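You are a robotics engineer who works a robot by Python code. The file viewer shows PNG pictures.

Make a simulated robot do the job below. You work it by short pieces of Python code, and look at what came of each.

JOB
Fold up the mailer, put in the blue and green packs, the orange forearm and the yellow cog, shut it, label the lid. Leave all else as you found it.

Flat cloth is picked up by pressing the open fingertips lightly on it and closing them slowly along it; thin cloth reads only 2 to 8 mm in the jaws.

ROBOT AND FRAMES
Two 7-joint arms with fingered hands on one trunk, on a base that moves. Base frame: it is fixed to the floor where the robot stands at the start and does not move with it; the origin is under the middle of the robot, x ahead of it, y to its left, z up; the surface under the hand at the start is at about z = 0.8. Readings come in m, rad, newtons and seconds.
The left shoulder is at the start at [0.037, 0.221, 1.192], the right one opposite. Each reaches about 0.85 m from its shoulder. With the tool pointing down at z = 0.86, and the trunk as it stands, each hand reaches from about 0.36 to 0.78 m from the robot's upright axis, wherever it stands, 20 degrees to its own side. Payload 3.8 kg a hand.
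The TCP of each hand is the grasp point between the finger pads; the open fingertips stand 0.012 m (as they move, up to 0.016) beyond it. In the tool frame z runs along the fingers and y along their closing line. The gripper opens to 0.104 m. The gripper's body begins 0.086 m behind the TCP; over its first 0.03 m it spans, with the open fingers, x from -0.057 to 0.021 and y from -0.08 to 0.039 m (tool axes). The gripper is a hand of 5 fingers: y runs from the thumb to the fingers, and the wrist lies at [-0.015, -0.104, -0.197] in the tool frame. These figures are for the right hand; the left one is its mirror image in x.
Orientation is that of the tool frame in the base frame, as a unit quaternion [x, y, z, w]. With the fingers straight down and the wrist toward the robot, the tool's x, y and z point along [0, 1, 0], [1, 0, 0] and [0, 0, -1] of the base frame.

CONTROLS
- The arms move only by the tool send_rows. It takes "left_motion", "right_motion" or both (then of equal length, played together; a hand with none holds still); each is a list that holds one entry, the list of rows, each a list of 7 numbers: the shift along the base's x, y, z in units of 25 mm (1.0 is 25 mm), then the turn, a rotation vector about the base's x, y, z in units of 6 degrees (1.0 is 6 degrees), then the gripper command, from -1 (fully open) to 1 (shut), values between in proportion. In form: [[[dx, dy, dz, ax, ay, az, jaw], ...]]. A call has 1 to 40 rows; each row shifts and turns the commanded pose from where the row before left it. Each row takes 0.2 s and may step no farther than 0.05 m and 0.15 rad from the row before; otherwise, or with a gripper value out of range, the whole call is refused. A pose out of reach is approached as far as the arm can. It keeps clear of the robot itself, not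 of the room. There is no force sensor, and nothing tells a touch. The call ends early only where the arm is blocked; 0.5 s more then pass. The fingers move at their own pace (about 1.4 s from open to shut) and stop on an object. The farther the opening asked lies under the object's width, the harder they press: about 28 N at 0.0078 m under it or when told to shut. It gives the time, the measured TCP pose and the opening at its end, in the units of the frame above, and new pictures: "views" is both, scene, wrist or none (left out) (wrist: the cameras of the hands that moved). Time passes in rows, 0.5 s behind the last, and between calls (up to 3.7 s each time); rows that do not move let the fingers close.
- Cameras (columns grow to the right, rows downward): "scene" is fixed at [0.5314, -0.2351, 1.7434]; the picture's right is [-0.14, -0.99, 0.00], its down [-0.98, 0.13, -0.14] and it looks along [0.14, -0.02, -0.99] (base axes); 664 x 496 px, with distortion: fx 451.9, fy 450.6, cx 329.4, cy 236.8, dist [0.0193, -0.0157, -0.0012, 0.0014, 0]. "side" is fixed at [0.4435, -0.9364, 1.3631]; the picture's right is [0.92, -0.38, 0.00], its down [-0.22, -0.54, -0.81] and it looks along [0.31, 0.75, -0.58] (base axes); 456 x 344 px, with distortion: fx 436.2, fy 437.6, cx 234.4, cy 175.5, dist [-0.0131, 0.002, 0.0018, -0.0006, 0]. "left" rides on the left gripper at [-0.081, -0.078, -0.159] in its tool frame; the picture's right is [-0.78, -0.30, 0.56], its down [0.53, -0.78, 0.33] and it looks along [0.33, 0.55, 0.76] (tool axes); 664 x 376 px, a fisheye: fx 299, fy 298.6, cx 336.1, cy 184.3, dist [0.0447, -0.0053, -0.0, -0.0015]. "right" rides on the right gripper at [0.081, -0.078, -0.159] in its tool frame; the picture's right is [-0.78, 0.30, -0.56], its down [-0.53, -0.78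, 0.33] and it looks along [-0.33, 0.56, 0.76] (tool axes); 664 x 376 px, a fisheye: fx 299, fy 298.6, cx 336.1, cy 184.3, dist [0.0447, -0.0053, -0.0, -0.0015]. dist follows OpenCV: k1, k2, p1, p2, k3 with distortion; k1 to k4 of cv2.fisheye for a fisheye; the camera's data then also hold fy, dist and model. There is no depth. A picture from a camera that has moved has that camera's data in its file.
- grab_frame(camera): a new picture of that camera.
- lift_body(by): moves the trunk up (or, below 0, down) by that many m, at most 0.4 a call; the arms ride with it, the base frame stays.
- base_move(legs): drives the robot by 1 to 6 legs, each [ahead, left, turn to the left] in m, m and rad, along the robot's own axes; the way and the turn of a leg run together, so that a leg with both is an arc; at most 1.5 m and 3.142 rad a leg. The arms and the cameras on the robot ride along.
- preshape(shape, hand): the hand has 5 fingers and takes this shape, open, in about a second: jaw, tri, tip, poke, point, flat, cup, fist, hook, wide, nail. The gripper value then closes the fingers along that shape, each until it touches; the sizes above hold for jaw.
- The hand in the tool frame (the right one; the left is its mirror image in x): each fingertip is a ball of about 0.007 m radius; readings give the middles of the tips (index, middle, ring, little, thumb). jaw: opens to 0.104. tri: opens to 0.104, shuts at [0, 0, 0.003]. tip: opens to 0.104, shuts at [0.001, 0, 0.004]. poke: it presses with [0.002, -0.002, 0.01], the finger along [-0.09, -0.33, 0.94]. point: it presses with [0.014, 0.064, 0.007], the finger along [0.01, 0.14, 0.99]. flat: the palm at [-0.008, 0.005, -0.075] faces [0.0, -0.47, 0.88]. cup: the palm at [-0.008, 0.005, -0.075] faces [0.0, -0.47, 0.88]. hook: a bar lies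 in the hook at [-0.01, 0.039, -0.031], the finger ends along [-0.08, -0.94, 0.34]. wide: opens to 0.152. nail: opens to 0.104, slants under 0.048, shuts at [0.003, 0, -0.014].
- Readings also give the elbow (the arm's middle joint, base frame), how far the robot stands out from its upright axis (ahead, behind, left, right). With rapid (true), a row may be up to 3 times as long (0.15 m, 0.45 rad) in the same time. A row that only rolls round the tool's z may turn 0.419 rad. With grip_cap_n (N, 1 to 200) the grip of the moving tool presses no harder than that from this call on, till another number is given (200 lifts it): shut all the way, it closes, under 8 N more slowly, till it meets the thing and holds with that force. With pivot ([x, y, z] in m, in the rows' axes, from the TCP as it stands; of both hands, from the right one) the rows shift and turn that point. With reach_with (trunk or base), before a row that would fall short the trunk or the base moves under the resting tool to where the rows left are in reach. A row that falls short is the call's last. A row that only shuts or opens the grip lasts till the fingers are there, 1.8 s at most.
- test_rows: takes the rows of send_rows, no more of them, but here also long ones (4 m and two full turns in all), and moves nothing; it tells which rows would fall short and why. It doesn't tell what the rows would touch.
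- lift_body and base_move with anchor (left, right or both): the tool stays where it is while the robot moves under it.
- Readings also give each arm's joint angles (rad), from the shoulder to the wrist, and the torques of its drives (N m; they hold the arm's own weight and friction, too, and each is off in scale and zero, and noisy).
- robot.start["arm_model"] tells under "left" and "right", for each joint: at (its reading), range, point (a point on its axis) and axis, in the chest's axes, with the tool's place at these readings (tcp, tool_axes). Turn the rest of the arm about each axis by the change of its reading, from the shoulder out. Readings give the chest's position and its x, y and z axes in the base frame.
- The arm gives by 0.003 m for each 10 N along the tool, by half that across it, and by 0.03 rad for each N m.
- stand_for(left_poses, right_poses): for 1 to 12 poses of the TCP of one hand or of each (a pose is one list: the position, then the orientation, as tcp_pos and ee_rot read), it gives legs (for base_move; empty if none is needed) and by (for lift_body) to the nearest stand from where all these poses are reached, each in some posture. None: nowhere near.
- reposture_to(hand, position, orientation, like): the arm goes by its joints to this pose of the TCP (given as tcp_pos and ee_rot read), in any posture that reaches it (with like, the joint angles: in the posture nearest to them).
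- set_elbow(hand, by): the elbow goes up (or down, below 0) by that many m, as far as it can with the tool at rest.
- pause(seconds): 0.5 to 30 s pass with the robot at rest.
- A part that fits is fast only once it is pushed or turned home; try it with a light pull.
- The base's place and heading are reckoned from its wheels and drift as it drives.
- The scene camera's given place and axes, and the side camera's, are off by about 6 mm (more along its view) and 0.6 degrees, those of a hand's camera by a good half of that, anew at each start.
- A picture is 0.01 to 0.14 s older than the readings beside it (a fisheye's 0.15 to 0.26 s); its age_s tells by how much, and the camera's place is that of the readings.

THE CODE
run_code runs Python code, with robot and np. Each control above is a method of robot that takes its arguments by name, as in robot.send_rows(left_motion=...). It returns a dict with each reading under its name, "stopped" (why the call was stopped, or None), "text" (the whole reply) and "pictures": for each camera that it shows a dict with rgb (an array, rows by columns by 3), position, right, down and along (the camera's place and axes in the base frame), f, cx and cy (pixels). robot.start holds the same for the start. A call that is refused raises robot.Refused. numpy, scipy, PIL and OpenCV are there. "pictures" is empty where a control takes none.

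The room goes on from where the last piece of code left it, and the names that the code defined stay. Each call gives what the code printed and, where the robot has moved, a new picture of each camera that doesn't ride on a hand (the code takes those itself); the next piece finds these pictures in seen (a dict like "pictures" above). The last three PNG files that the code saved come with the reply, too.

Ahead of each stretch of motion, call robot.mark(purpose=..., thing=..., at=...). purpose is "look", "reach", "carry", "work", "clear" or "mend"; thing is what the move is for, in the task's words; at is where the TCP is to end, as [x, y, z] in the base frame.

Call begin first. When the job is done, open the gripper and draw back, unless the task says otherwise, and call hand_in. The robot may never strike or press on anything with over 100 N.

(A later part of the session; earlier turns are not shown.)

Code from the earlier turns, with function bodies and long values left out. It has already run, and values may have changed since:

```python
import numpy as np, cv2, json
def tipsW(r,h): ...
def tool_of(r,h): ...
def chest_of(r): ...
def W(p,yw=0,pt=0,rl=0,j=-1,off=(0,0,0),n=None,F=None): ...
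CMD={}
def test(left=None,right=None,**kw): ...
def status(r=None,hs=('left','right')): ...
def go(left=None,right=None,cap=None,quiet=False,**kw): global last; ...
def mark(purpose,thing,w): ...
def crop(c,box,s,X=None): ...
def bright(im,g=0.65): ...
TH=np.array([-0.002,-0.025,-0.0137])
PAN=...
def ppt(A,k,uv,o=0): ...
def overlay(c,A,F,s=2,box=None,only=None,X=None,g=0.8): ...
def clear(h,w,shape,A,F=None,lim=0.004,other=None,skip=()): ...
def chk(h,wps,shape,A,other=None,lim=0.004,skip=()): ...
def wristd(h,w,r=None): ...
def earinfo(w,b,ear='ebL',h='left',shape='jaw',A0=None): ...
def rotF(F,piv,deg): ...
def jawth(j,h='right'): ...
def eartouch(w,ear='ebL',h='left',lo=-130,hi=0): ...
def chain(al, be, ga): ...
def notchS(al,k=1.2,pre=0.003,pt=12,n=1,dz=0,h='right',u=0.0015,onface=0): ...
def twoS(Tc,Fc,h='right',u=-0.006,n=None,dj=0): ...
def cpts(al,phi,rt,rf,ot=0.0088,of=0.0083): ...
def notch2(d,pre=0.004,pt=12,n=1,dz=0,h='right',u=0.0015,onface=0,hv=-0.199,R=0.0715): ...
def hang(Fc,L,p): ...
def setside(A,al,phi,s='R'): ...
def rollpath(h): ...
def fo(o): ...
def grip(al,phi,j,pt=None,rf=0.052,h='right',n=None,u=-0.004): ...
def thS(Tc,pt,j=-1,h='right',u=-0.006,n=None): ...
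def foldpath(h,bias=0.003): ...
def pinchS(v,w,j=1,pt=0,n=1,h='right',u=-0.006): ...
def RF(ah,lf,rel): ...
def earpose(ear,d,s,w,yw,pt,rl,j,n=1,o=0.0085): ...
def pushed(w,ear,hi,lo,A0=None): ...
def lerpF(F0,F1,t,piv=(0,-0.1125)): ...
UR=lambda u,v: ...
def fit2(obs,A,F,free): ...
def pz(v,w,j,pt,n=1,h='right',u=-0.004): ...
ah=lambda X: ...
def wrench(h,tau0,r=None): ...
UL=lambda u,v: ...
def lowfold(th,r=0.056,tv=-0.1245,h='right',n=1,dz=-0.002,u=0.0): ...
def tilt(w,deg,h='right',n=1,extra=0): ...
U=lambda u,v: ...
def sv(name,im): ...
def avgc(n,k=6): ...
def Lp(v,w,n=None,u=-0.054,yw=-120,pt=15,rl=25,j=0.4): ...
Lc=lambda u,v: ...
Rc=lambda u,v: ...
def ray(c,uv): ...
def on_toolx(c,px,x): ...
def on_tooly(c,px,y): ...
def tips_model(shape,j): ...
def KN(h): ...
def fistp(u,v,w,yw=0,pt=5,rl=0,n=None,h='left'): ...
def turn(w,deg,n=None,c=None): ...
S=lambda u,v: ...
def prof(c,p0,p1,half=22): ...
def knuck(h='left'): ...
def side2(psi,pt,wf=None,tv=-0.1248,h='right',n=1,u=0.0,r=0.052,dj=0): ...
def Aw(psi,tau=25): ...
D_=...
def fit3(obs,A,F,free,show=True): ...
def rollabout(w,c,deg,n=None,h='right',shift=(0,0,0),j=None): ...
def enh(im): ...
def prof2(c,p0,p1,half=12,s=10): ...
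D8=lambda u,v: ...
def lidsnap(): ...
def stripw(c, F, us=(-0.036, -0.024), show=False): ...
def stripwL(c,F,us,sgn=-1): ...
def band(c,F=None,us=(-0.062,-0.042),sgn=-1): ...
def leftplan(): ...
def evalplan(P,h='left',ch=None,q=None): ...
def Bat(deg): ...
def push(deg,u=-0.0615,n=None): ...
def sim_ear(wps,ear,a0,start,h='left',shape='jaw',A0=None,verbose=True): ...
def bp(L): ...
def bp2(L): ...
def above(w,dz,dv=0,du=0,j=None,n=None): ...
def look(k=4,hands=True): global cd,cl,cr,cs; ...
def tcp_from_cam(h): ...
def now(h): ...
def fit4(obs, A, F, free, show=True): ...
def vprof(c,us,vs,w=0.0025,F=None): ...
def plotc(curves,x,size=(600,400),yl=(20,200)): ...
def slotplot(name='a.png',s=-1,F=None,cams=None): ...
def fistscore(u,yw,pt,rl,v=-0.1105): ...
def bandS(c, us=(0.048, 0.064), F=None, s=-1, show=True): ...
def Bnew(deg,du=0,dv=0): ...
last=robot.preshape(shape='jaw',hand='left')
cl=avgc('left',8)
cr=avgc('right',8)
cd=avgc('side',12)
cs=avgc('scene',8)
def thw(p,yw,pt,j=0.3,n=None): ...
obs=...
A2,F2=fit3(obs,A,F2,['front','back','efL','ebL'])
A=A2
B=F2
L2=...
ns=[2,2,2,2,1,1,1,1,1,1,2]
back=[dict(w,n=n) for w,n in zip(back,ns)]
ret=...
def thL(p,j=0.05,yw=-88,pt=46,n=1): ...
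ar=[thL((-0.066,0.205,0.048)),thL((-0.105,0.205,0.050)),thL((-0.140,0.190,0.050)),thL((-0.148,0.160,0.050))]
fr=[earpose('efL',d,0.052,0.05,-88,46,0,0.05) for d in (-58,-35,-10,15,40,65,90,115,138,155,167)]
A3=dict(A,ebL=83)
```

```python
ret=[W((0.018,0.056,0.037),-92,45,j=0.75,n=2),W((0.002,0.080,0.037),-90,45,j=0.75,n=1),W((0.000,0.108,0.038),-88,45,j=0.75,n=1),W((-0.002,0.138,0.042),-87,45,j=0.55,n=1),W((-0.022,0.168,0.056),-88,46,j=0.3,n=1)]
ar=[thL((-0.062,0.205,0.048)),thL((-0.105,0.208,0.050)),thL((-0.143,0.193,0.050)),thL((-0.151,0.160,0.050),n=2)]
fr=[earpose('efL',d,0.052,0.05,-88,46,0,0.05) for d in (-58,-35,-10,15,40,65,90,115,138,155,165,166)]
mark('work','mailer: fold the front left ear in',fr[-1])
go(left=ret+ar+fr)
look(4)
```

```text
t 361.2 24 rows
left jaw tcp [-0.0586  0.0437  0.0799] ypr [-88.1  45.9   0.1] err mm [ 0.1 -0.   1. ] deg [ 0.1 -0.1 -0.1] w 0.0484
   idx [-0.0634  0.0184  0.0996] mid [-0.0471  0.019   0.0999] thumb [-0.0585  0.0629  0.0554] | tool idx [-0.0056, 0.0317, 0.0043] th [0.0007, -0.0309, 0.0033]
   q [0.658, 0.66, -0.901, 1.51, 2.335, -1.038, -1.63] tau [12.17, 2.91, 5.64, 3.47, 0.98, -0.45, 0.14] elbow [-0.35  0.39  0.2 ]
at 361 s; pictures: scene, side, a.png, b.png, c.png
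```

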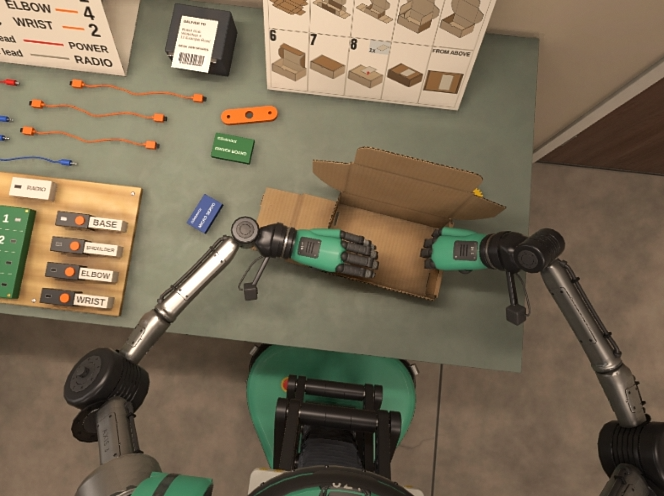

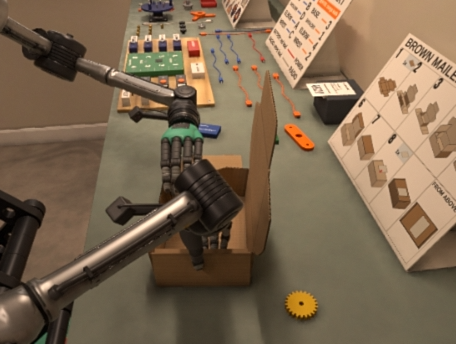

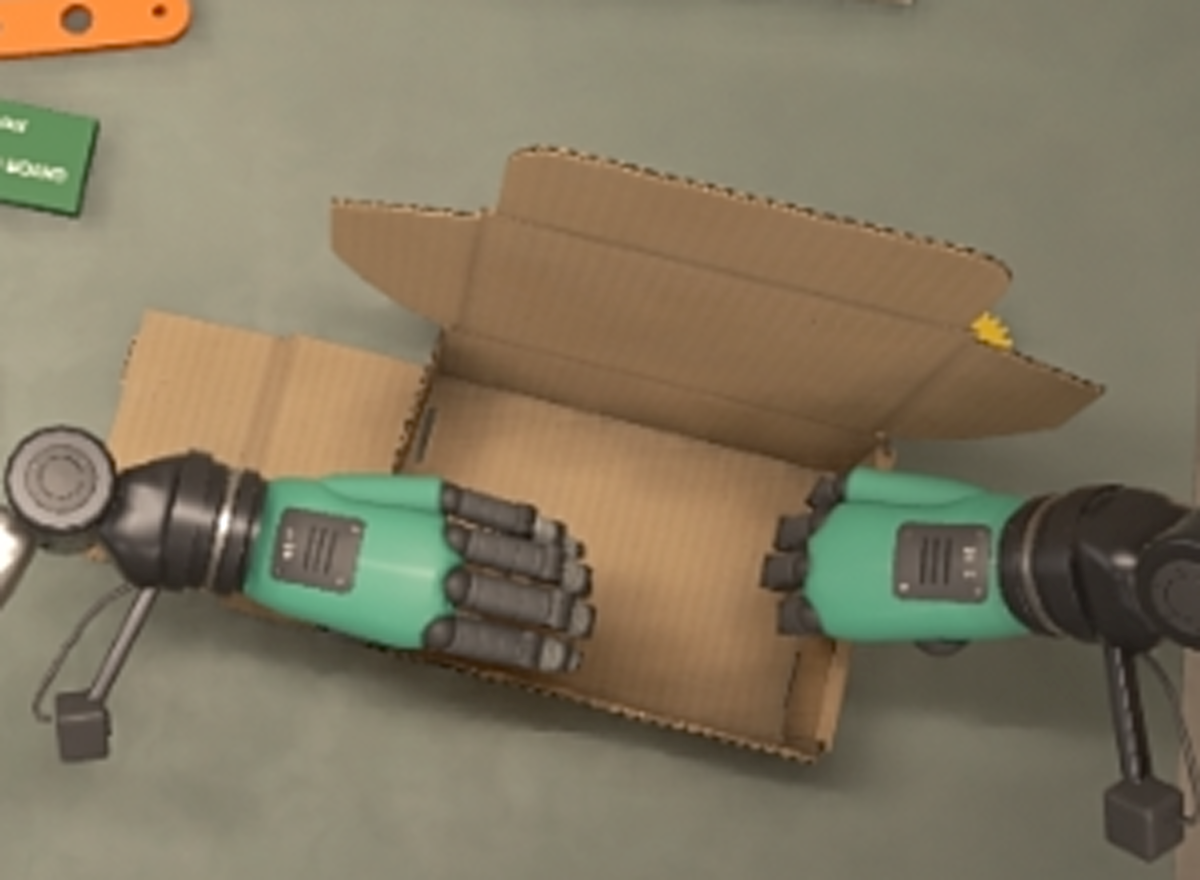

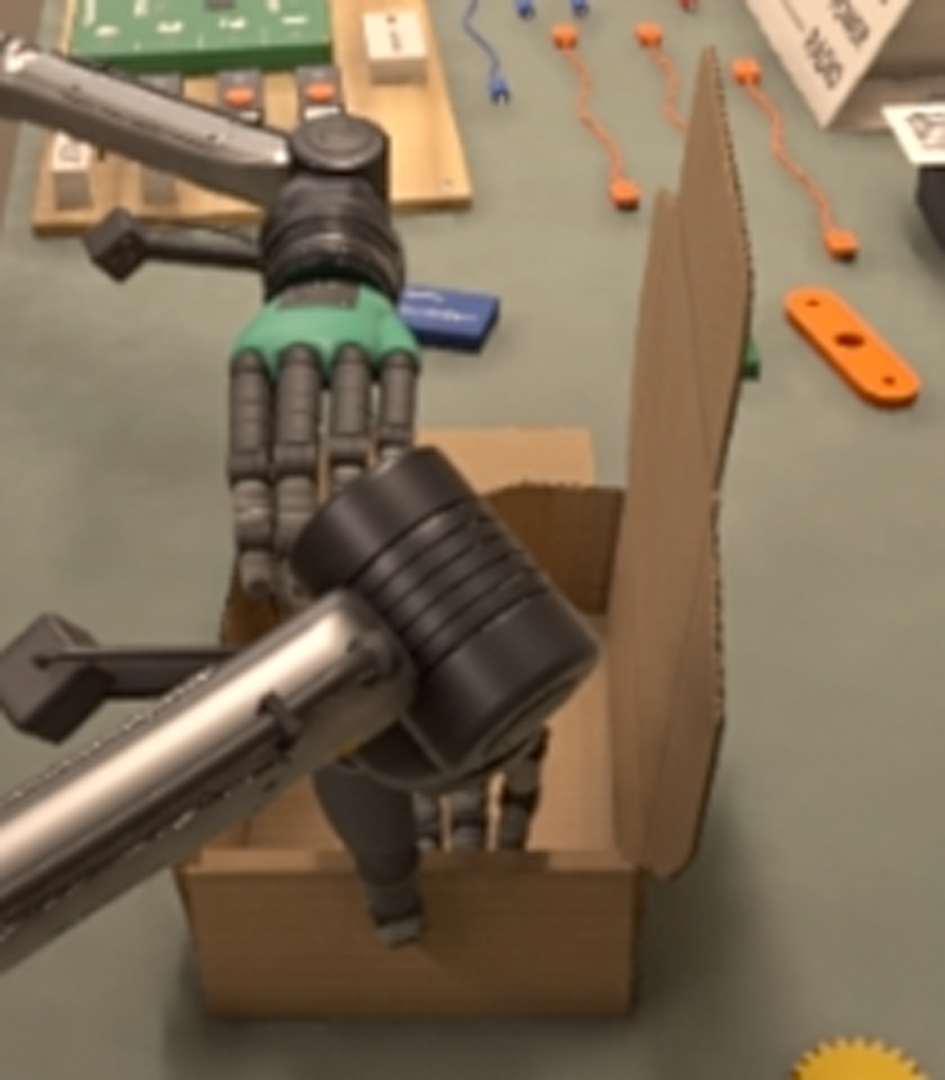

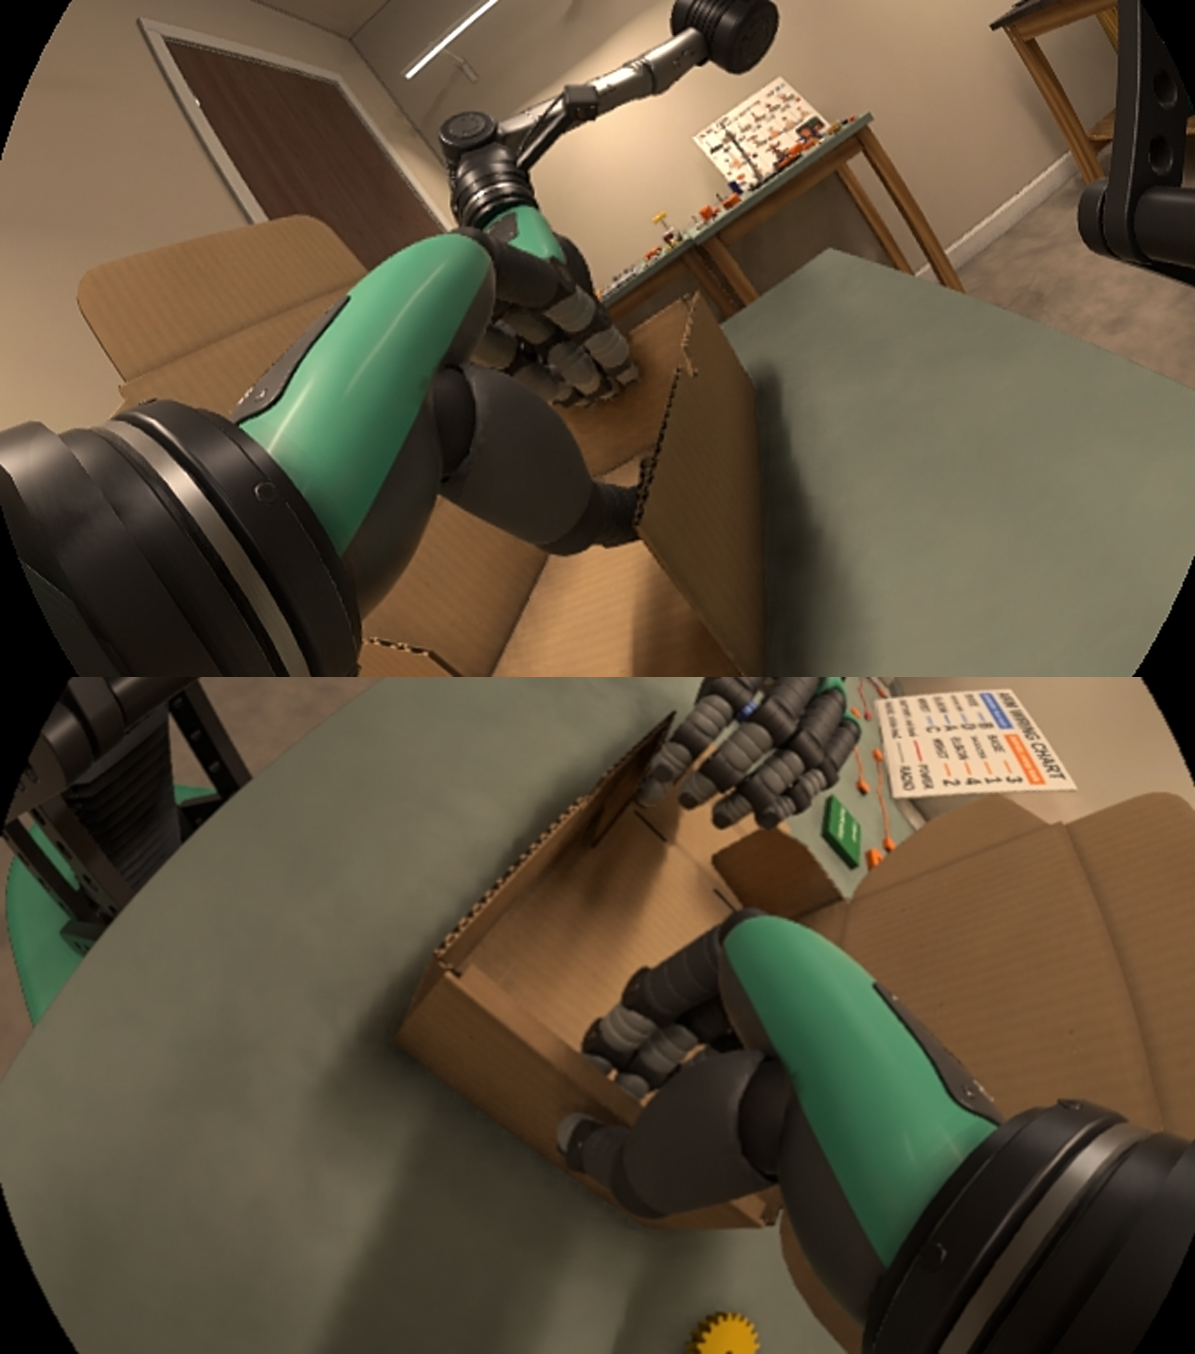

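```python
A=dict(A,efL=83,ebL=80)
Lw=[earpose('efL',d,0.052,0.05,-88,46,0,0.05) for d in (140,112,86,66)]+[W((-0.015,0.185,0.085),-88,32,j=0.05,n=2),W((0.0015,0.245,0.075),-88,18,j=0.05,n=2)]
r_=dict(CMD['right']); 
Rw=[dict(above(r_,0.0055,j=0.9),n=1),dict(above(r_,0.0055,j=0.55),n=2),pz(-0.1128,0.075,0.55,0,n=1),pz(-0.1128,0.098,0.55,0,n=1),W((-0.01,-0.075,0.110),88,0,j=0.6,n=1),W((-0.01,-0.052,0.100),88,0,j=0.7,n=2)]
chk('left',Lw[3:],'jaw',A,lim=0.004) if False else None
mark('reach','mailer: left side wall',Lw[-1])
go(Lw,Rw,cap=200)
last=robot.preshape(shape='nail',hand='left'); CMD['left']['j']=-1
look(6); print(band(cr)); status()
```

```text
t 363.4 8 rows
left jaw tcp [0.0009 0.2466 0.0754] ypr [-88.2  17.9  -0.1] err mm [-0.6  1.6  0.4] deg [ 0.1  0.1 -0.2] w 0.0496
   idx [-0.0037  0.215   0.0811] mid [0.0126 0.2154 0.0813] thumb [-0.0004  0.2764  0.0632] | tool idx [-0.0056, 0.0317, 0.0043] th [-0.0003, -0.0321, 0.0025]
   q [0.995, 0.81, -0.972, 1.215, 2.091, -1.372, -1.531] tau [14.34, 5.86, 6.35, 1.89, 0.75, -0.06, 0.09] elbow [-0.31  0.43  0.27]
right jaw tcp [-0.0119 -0.051   0.0985] ypr [88.2  0.2  0.4] err mm [-1.9  1.  -1.5] deg [0.2 0.4 0.2] w 0.015
   idx [-0.0178 -0.0387  0.0951] mid [-0.0009 -0.038   0.0937] thumb [-0.0131 -0.0591  0.0973] | tool idx [0.0063, 0.0121, 0.0035] th [0.001, -0.0081, 0.0012]
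   q [0.895, 0.82, -0.902, 1.81, 1.491, -1.21, -0.667] tau [11.45, 4.49, 6.57, 2.55, 0.42, 0.66, -0.05] elbow [-0.22 -0.4   0.26]
{'v0': np.float64(-0.1168), 'v1': np.float64(-0.1072), 'width': np.float64(9.57), 'el': np.float64(85.7), 'tau': np.float64(-4.3)}
left nail tcp [0.001  0.2465 0.0752] ypr [-88.2  17.9  -0.1] err mm [-0.5  1.5  0.2] deg [ 0.1  0.1 -0.2] w 0.0957
   idx [0.0014 0.1923 0.0899] mid [0.0092 0.2619 0.117 ] thumb [-0.001   0.3027  0.0559] | tool idx [-0.0013, 0.0561, 0.0027] th [-0.0002, -0.0594, 0.0011]
   q [0.995, 0.81, -0.972, 1.216, 2.091, -1.372, -1.531] tau [14.61, 5.24, 6.45, 1.63, 0.77, -0.13, 0.11] elbow [-0.31  0.43  0.27]
right jaw tcp [-0.0117 -0.0511  0.0984] ypr [88.2  0.2  0.4] err mm [-1.7  0.9 -1.6] deg [0.2 0.4 0.2] w 0.0165
   idx [-0.0173 -0.036   0.0944] mid [ 0.0001 -0.0361  0.0945] thumb [-0.0126 -0.0666  0.0951] | tool idx [0.006, 0.0149, 0.0041] th [0.0004, -0.0155, 0.0033]
   q [0.895, 0.82, -0.902, 1.812, 1.491, -1.21, -0.667] tau [11.8, 4.21, 6.57, 2.37, 0.44, 0.56, -0.04] elbow [-0.22 -0.4   0.26]
at 367 s; pictures: scene, side, a.png, b.png, c.png
```

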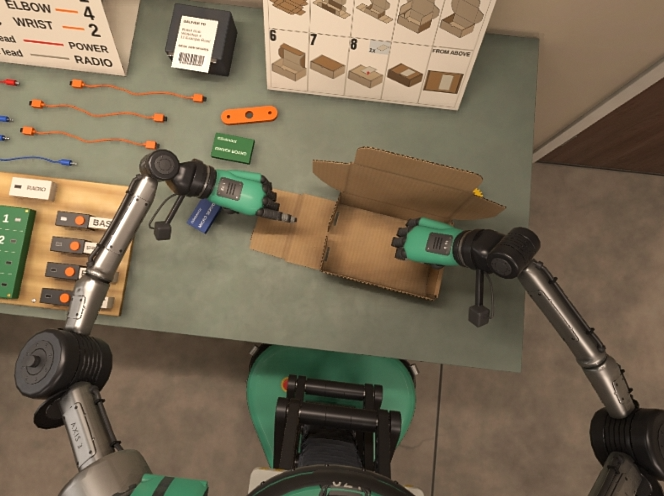

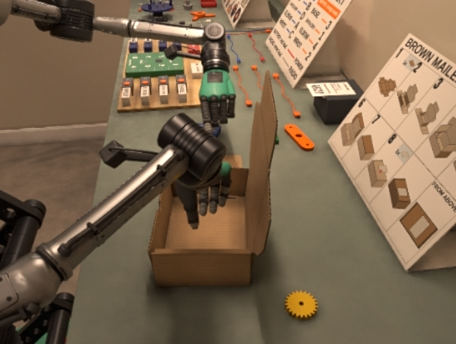

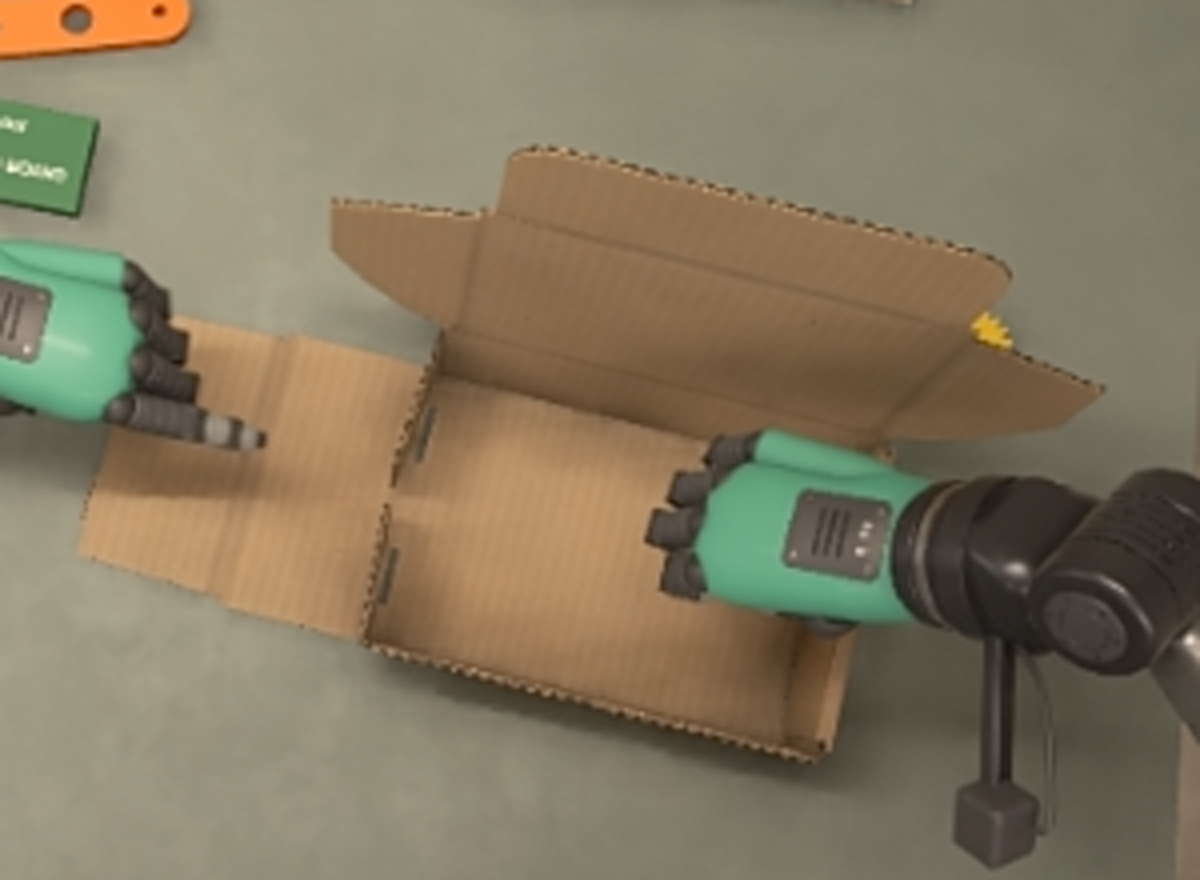

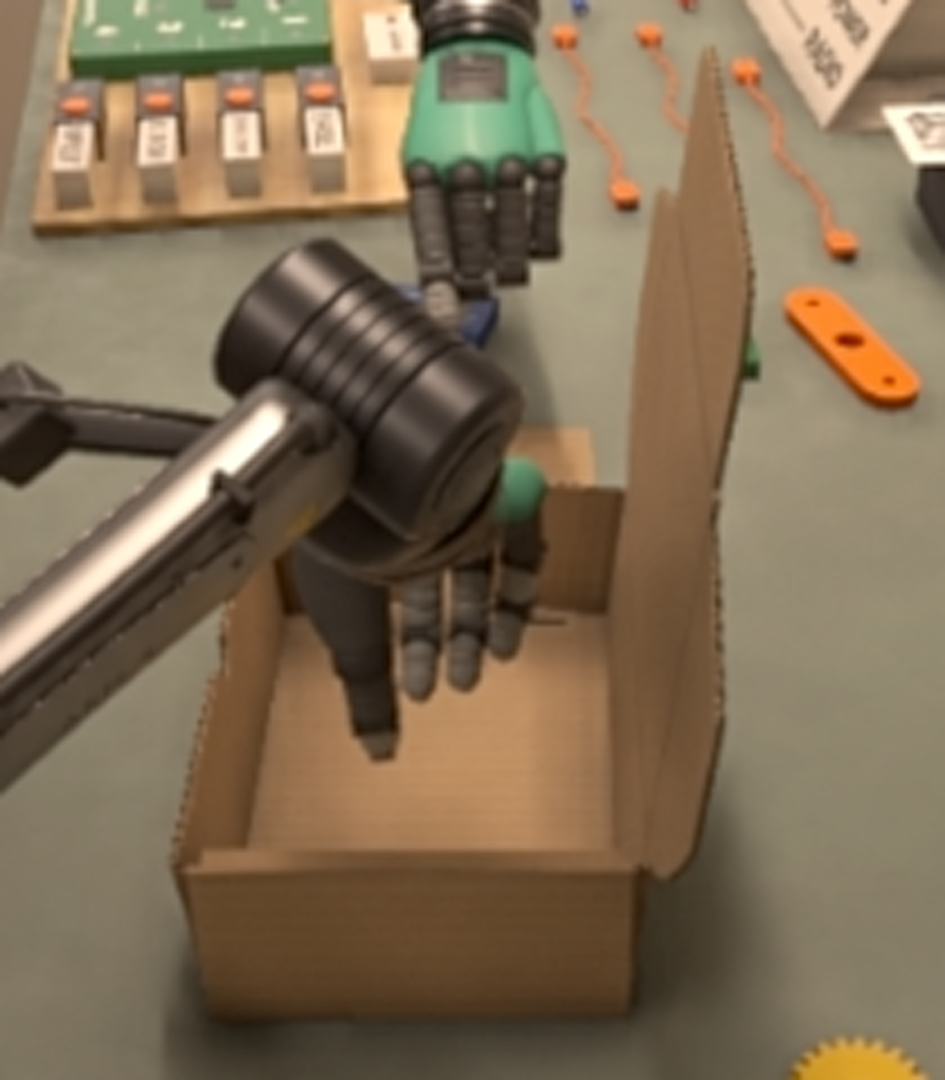

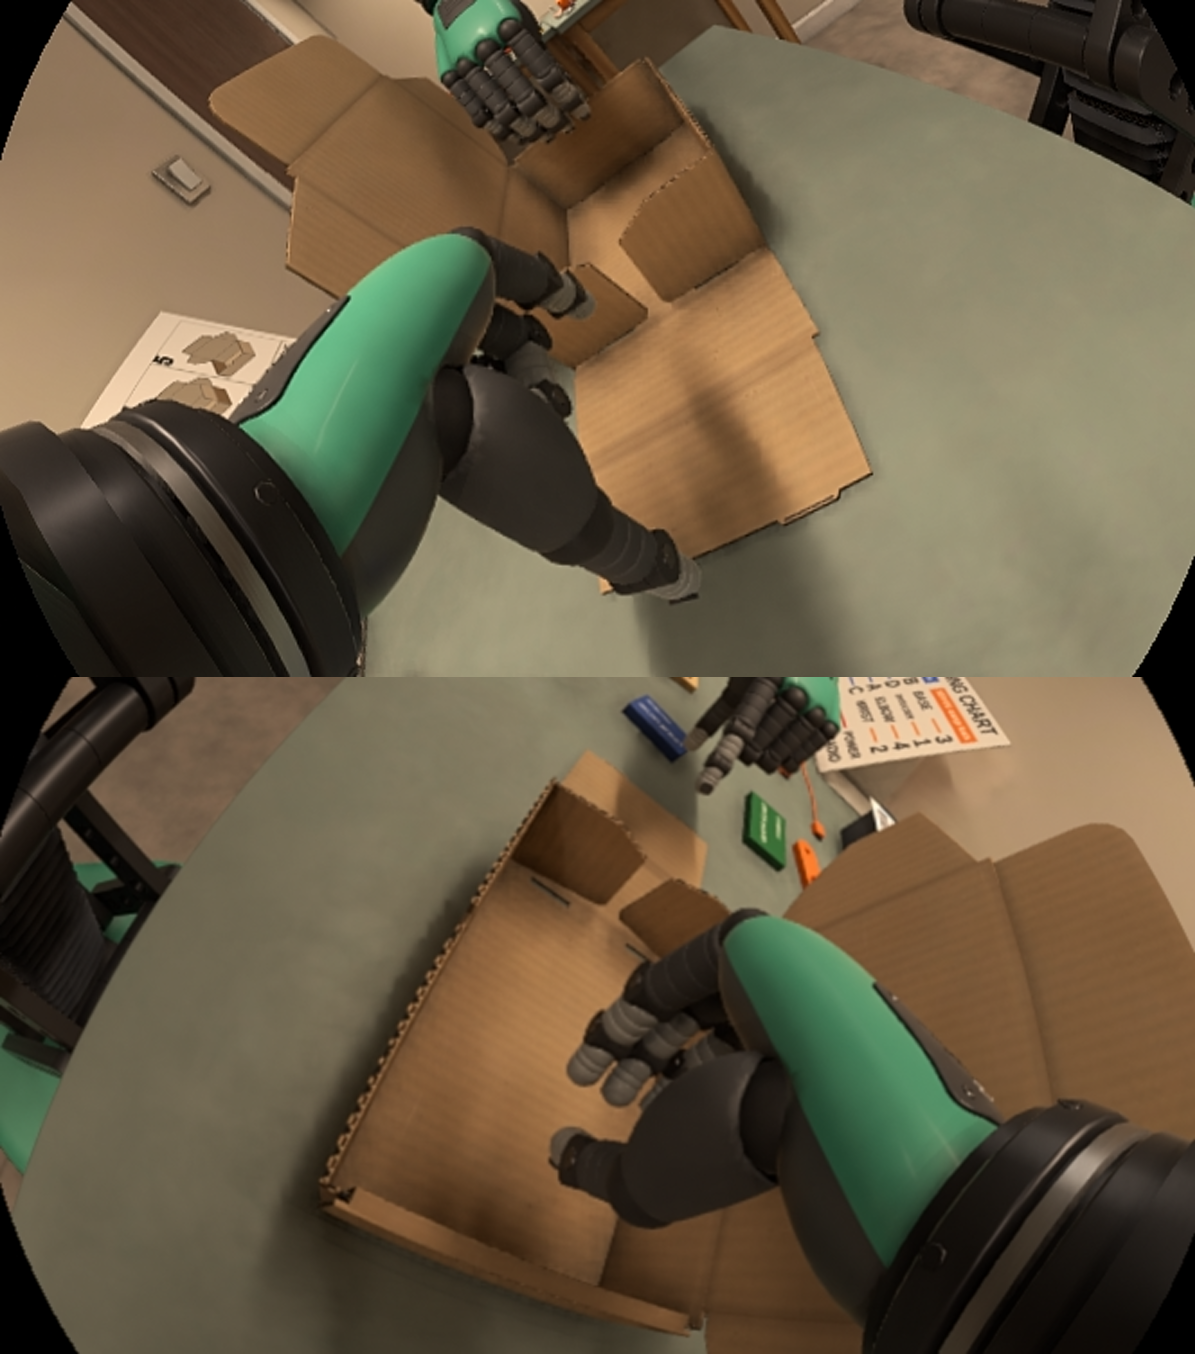

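```python
pinR=W((-0.01,-0.040,0.007),88,0,j=0.7)
print(clear('right',above(pinR,0.008),'jaw',dict(A,oR=90,sR=90,iR=90),lim=0.012))
def nl(v,w,pt=12,n=None): return W((0.0015,v,w),-88,pt,j=0.35,off=TH,n=n)
Lw=[nl(0.280,0.045,16,n=3),nl(0.285,0.02,n=2),nl(0.283,0.0050,n=2)]
Rw=[above(pinR,0.03,n=3),above(pinR,0.012,n=2),dict(pinR,n=2)]
mark('reach','mailer: left side wall (right hand pins the floor)',Lw[-1])
go(Lw,Rw)
cl=avgc('left',4); sv('a.png',bright(crop(cl,(280,170,480,330),6),0.8))
sv('b.png',overlay(cl,dict(A,oL=0),B,1.8,X=tipsW(last,'left')[[0,4]]))
```

```text
['base:midT 2', 'table:midT 4']
t 368.7 7 rows
left nail tcp [ 0.0029  0.2565 -0.0014] ypr [-88.3  12.   -0.1] err mm [-1.5  0.7  1.8] deg [-0.   0.1 -0.3] w 0.0338
   idx [0.0017 0.2356 0.0175] mid [0.0121 0.2706 0.0428] thumb [-0.0001  0.2827  0.0086] | tool idx [-0.0019, 0.0243, -0.0141] th [-0.0023, -0.0236, -0.0152]
   q [0.974, 0.717, -1.052, 1.051, 1.998, -1.316, -1.646] tau [14.52, 5.6, 4.76, 1.22, 0.3, 0.0, 0.09] elbow [-0.3   0.41  0.26]
right jaw tcp [-0.0103 -0.04    0.0157] ypr [88.1 -0.   0.1] err mm [-0.3  0.   8.7] deg [-0.   0.1  0.1] w 0.0177
   idx [-0.0158 -0.0249  0.0116] mid [ 0.0016 -0.025   0.0118] thumb [-0.0114 -0.0556  0.0122] | tool idx [0.006, 0.0149, 0.0041] th [0.0006, -0.0156, 0.0035]
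   q [0.794, 0.738, -0.965, 1.676, 1.401, -1.082, -0.77] tau [5.46, 3.59, 0.05, 0.68, -0.65, -0.05, -0.15] elbow [-0.23 -0.38  0.23]
at 369 s; pictures: scene, side, a.png, b.png
```

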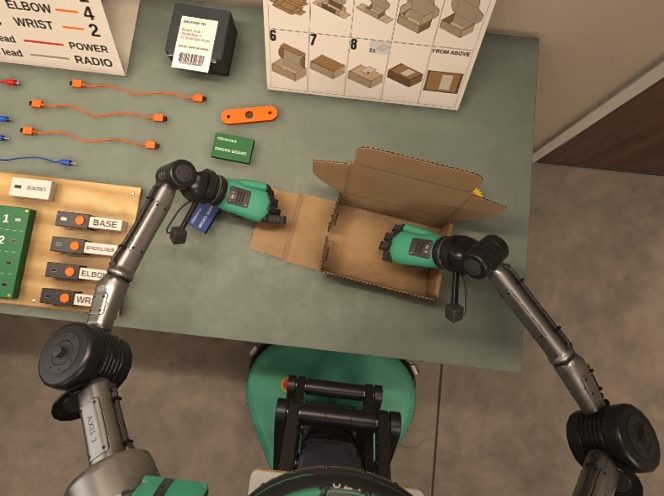

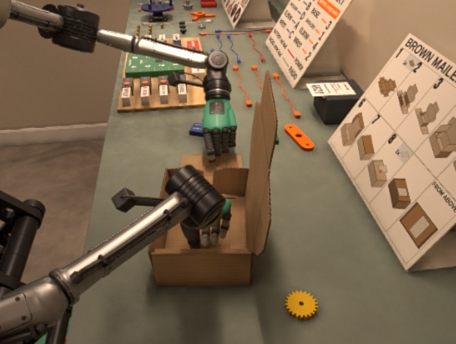

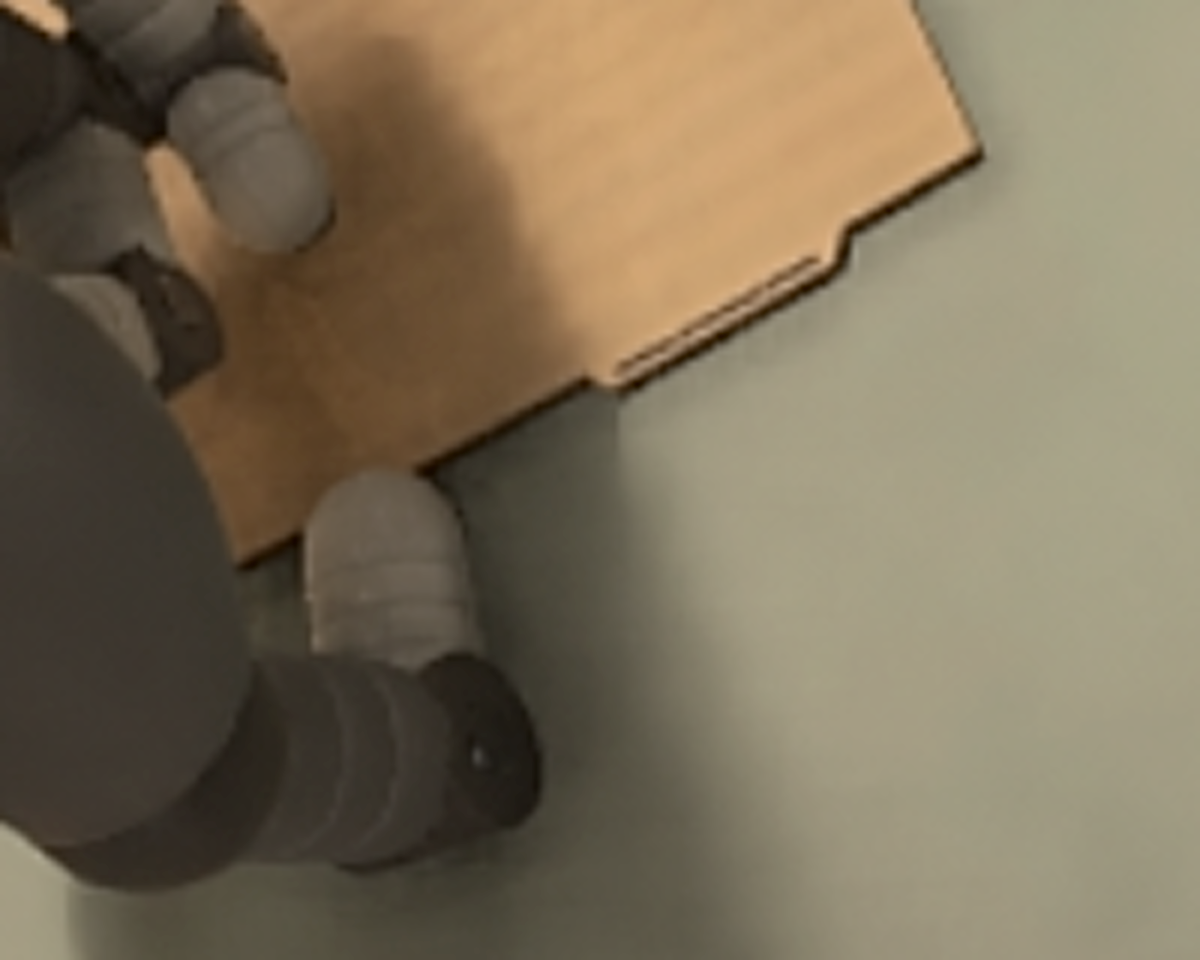

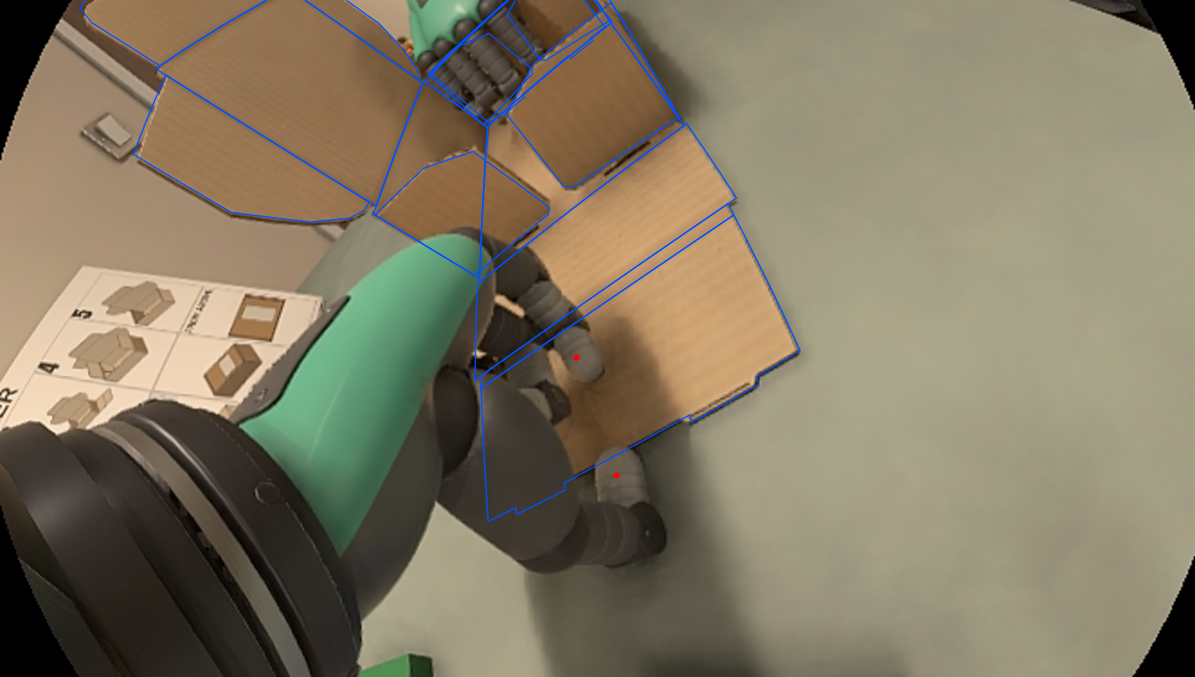

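```python
TH=np.array([-0.0023,-0.024,-0.0148])
n2l=lambda d,**k: notch2(d,h='left',**k)
wp=[nl(0.2815,0.0042,n=1),n2l(0,dz=-0.0045,n=3),n2l(0,dz=-0.0035,n=1),n2l(4,dz=-0.0025,pt=13),n2l(10,pt=15,dz=-0.002),n2l(18,pt=17,dz=-0.0015),n2l(27,pt=19,dz=-0.0015)]
mark('work','mailer: left side wall',wp[-1])
go(left=wp)
cl=avgc('left',3); sv('b.png',overlay(cl,dict(A,oL=0,sL=5,iL=22),B,1.8,X=tipsW(last,'left')[[0,4]]))
```

```text
t 371.0 9 rows
left nail tcp [0.0042 0.2426 0.0336] ypr [-88.2  18.6  -0.1] err mm [-0.5  4.2  2.6] deg [ 0.4  0.1 -0.2] w 0.0357
   idx [0.0029 0.224  0.0547] mid [0.0132 0.2616 0.0759] thumb [0.0029 0.2724 0.0406] | tool idx [-0.0019, 0.0243, -0.0141] th [-0.0004, -0.0261, -0.0162]
   q [0.956, 0.735, -0.981, 1.091, 2.079, -1.36, -1.632] tau [13.25, 0.4, 4.63, 3.92, 1.81, -0.57, 0.23] elbow [-0.31  0.42  0.26]
at 371 s; pictures: scene, side, b.png
```

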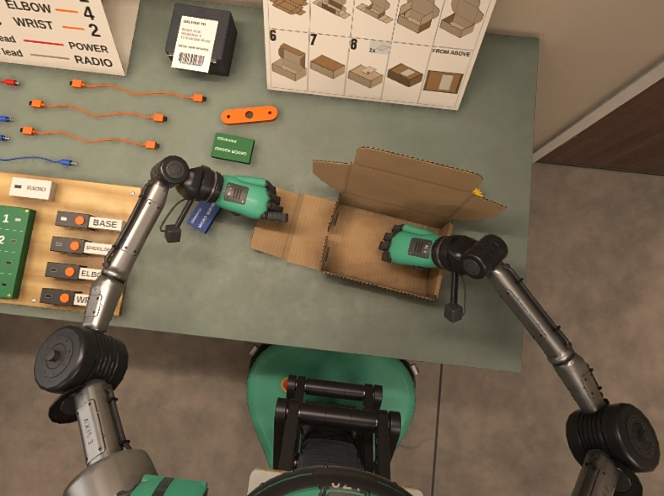

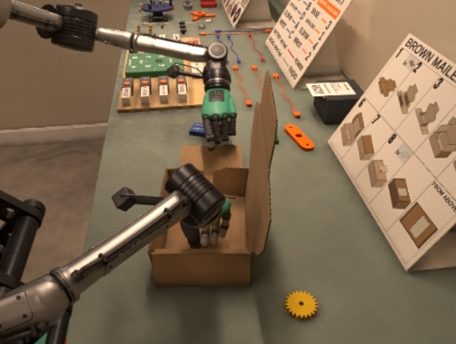

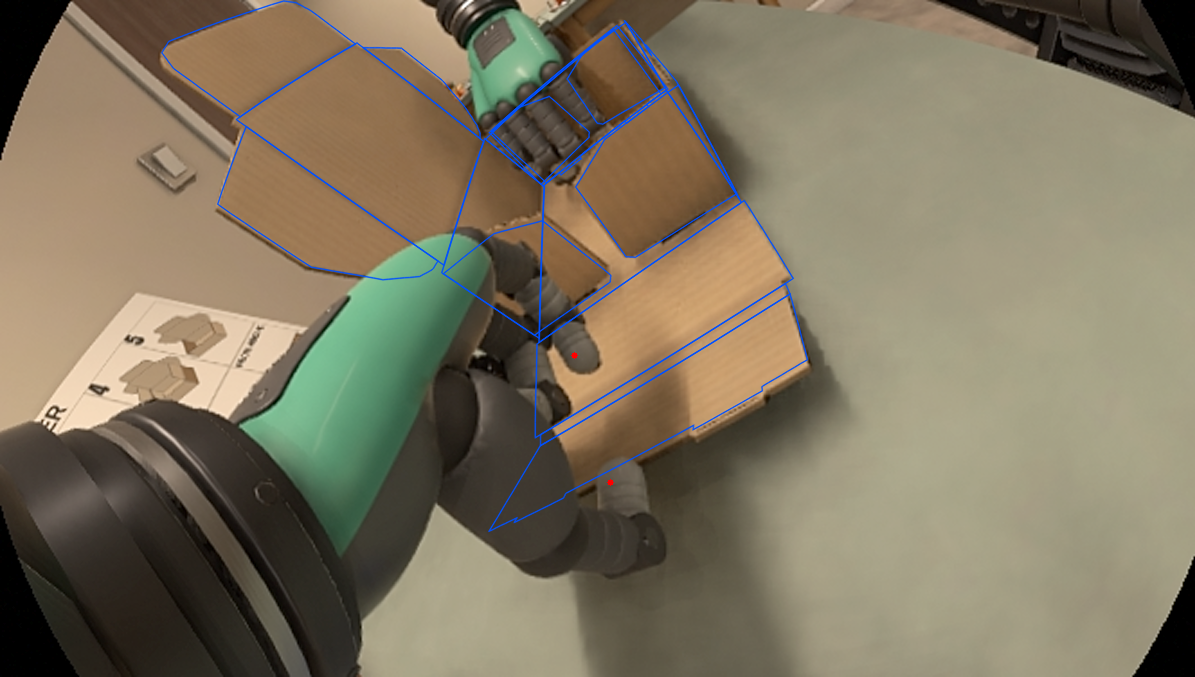

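```python
wp=[n2l(d,pt=p_,onface=f,pre=pr,dz=-0.001) for d,p_,f,pr in [(37,21,0,0.0025),(47,23,0,0.002),(57,24,0,0.002),(67,25,0,0.002),(77,26,0,0.002),(87,27,0,0.002),(96,28,0.25,0.002),(104,29,0.6,0.002)]]
mark('work','mailer: left side wall',wp[-1])
go(left=wp)
cl0=avgc('left',2)
pL=CMD['left']; print(clear('left',dict(pL,j=-1),'jaw',dict(A,oL=0,sL=20,iL=55),lim=0.008))
sv('a.png',overlay(cl0,dict(A,oL=0,sL=20,iL=84),B,1.8,X=tipsW(last,'left')[[0,4]]))
```

```text
t 373.1 8 rows
left nail tcp [0.002  0.1649 0.0652] ypr [-88.2  28.9   0.1] err mm [-2.8  0.8  0.5] deg [ 0.1 -0.1 -0.2] w 0.0342
   idx [0.0005 0.1504 0.0893] mid [0.0106 0.1912 0.1035] thumb [-0.0018  0.1954  0.0631] | tool idx [-0.0019, 0.0243, -0.0141] th [-0.0028, -0.0278, -0.013]
   q [0.904, 0.689, -0.939, 1.211, 2.18, -1.279, -1.573] tau [13.96, 4.01, 6.11, 2.92, 0.96, -0.26, 0.09] elbow [-0.31  0.4   0.24]
['iL:thP -5']
at 373 s; pictures: scene, side, a.png
```

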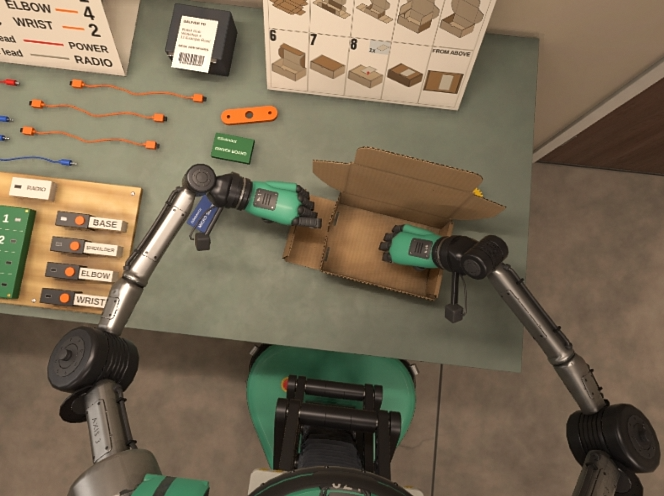

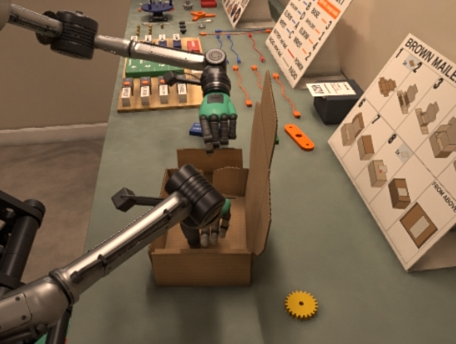

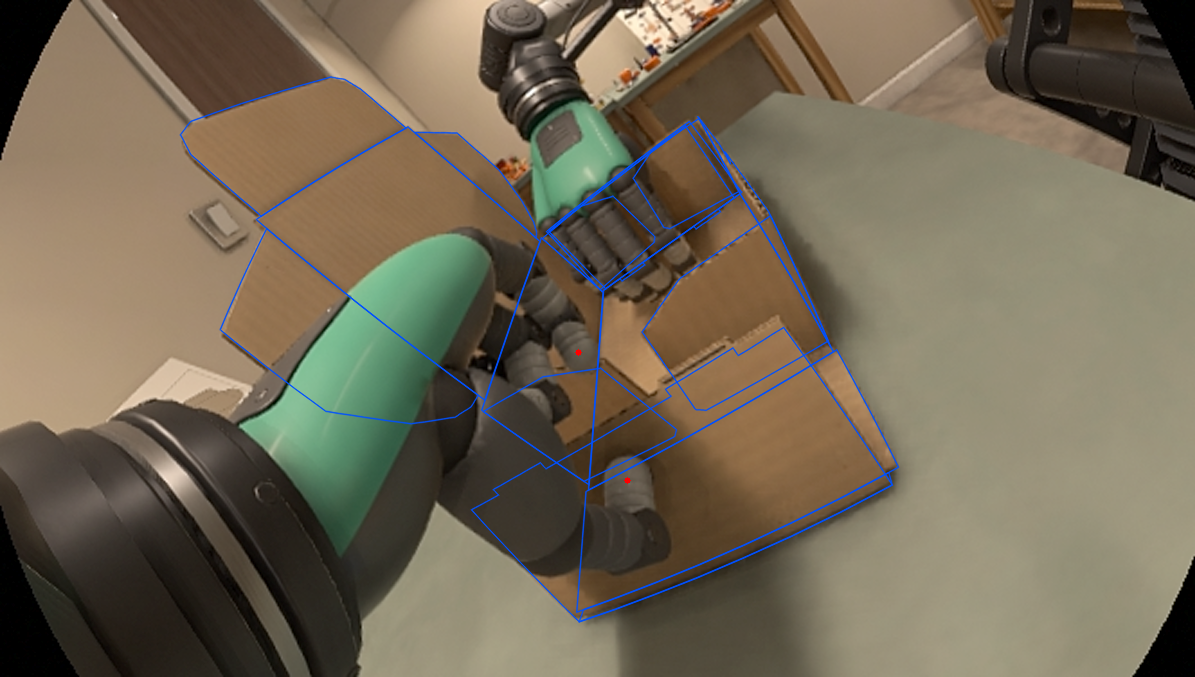

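```python
last=robot.preshape(shape='jaw',hand='left'); CMD['left']['j']=-1
gl=lambda al,phi,j,**k: grip(al,phi,j,h='left',**k)
pull=[(4,71),(12,75),(22,80),(32,86),(42,92),(52,97),(62,102),(71,107),(80,112),(87,116)]
AL=lambda al,phi: setside(dict(A,oR=90,sR=90,iR=90),al,phi,'L')
oth=(dict(CMD['right'],p=tool_of(last,'right')[0]),'jaw')
for al,phi in pull[::3]: print(al,clear('left',gl(al,phi,1),'jaw',AL(al,phi),other=oth,lim=0.008))
mark('reach','mailer: left side wall',gl(0,70,1))
ok=go(left=[gl(0,72,0.0,rf=0.054,n=3),gl(0,70,0.5,rf=0.053,n=2),gl(0,70,1,rf=0.052,n=1),gl(0,70,1,rf=0.052,n=1)],cap=9)
cl=avgc('left',2); sv('a.png',overlay(cl,AL(0,70),B,1.8,X=tipsW(last,'left')[[0,4]]))
```

```text
4 ['iL:thT -1']
32 ['iL:thT -1']
62 ['iL:midT -1']
87 ['iL:idxT -1']
t 377.8 7 rows
left jaw tcp [-0.0072  0.2179  0.0596] ypr [-90.4  20.2  -0.1] err mm [-3.2  1.2  1.1] deg [-0.2  0.1 -0.4] w 0.0011
   idx [-0.0132  0.2178  0.0566] mid [0.0038 0.217  0.0564] thumb [-0.0078  0.2311  0.0532] | tool idx [-0.006, -0.0009, 0.0029] th [-0.0007, -0.0146, 0.0014]
   q [0.97, 0.763, -0.995, 1.206, 2.11, -1.351, -1.571] tau [14.66, 4.55, 5.95, 1.95, 0.82, -0.29, 0.09] elbow [-0.31  0.42  0.26]
at 378 s; pictures: scene, side, a.png
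```

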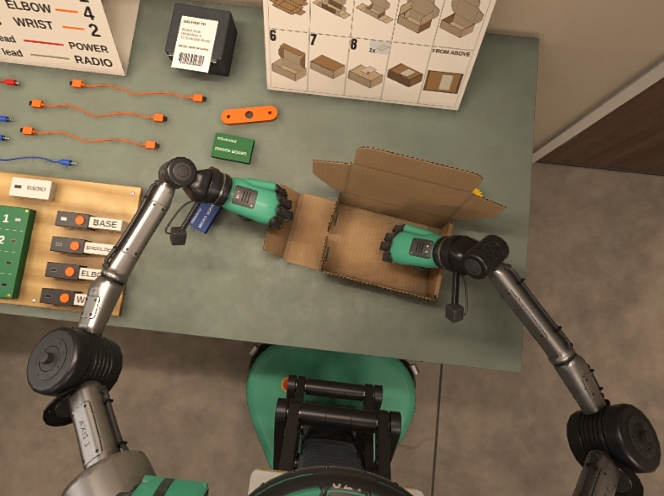

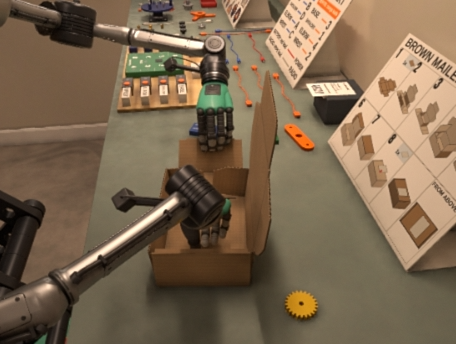

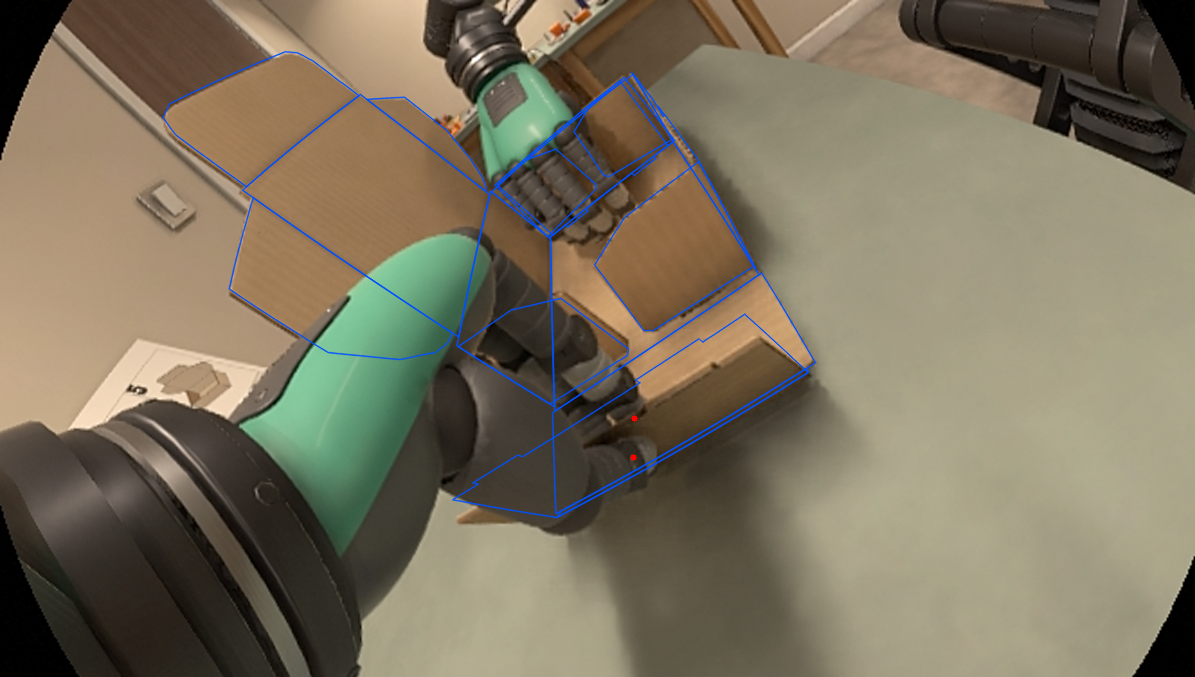

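```python
mark('work','mailer: left side wall',gl(87,116,1))
go(left=[gl(a,p_,1,n=1) for a,p_ in pull]+[W((-0.004,0.075,0.131),-90,-27,j=1,off=(0,0,0.004),n=1)],cap=9)
look(3)
sv('a.png',overlay(cl,AL(87,116),B,1.8,X=tipsW(last,'left')[[0,4]]))
```

```text
t 380.5 11 rows
left jaw tcp [-0.0055  0.0769  0.1338] ypr [-89.9 -27.1  -0.4] err mm [-1.5  3.7 -0.8] deg [0.1 0.4 0.1] w 0.0001
   idx [-0.0125  0.0792  0.1319] mid [0.0059 0.0787 0.1297] thumb [-0.0068  0.0906  0.1377] | tool idx [-0.007, -0.0012, 0.0028] th [-0.0013, -0.014, 0.0028]
   q [1.429, 0.358, -1.368, 1.457, 1.445, -1.529, -0.634] tau [18.09, -0.92, 9.57, 2.01, 0.49, 0.67, 0.26] elbow [-0.21  0.33  0.33]
at 380 s; pictures: scene, side, b.png, c.png, a.png
```

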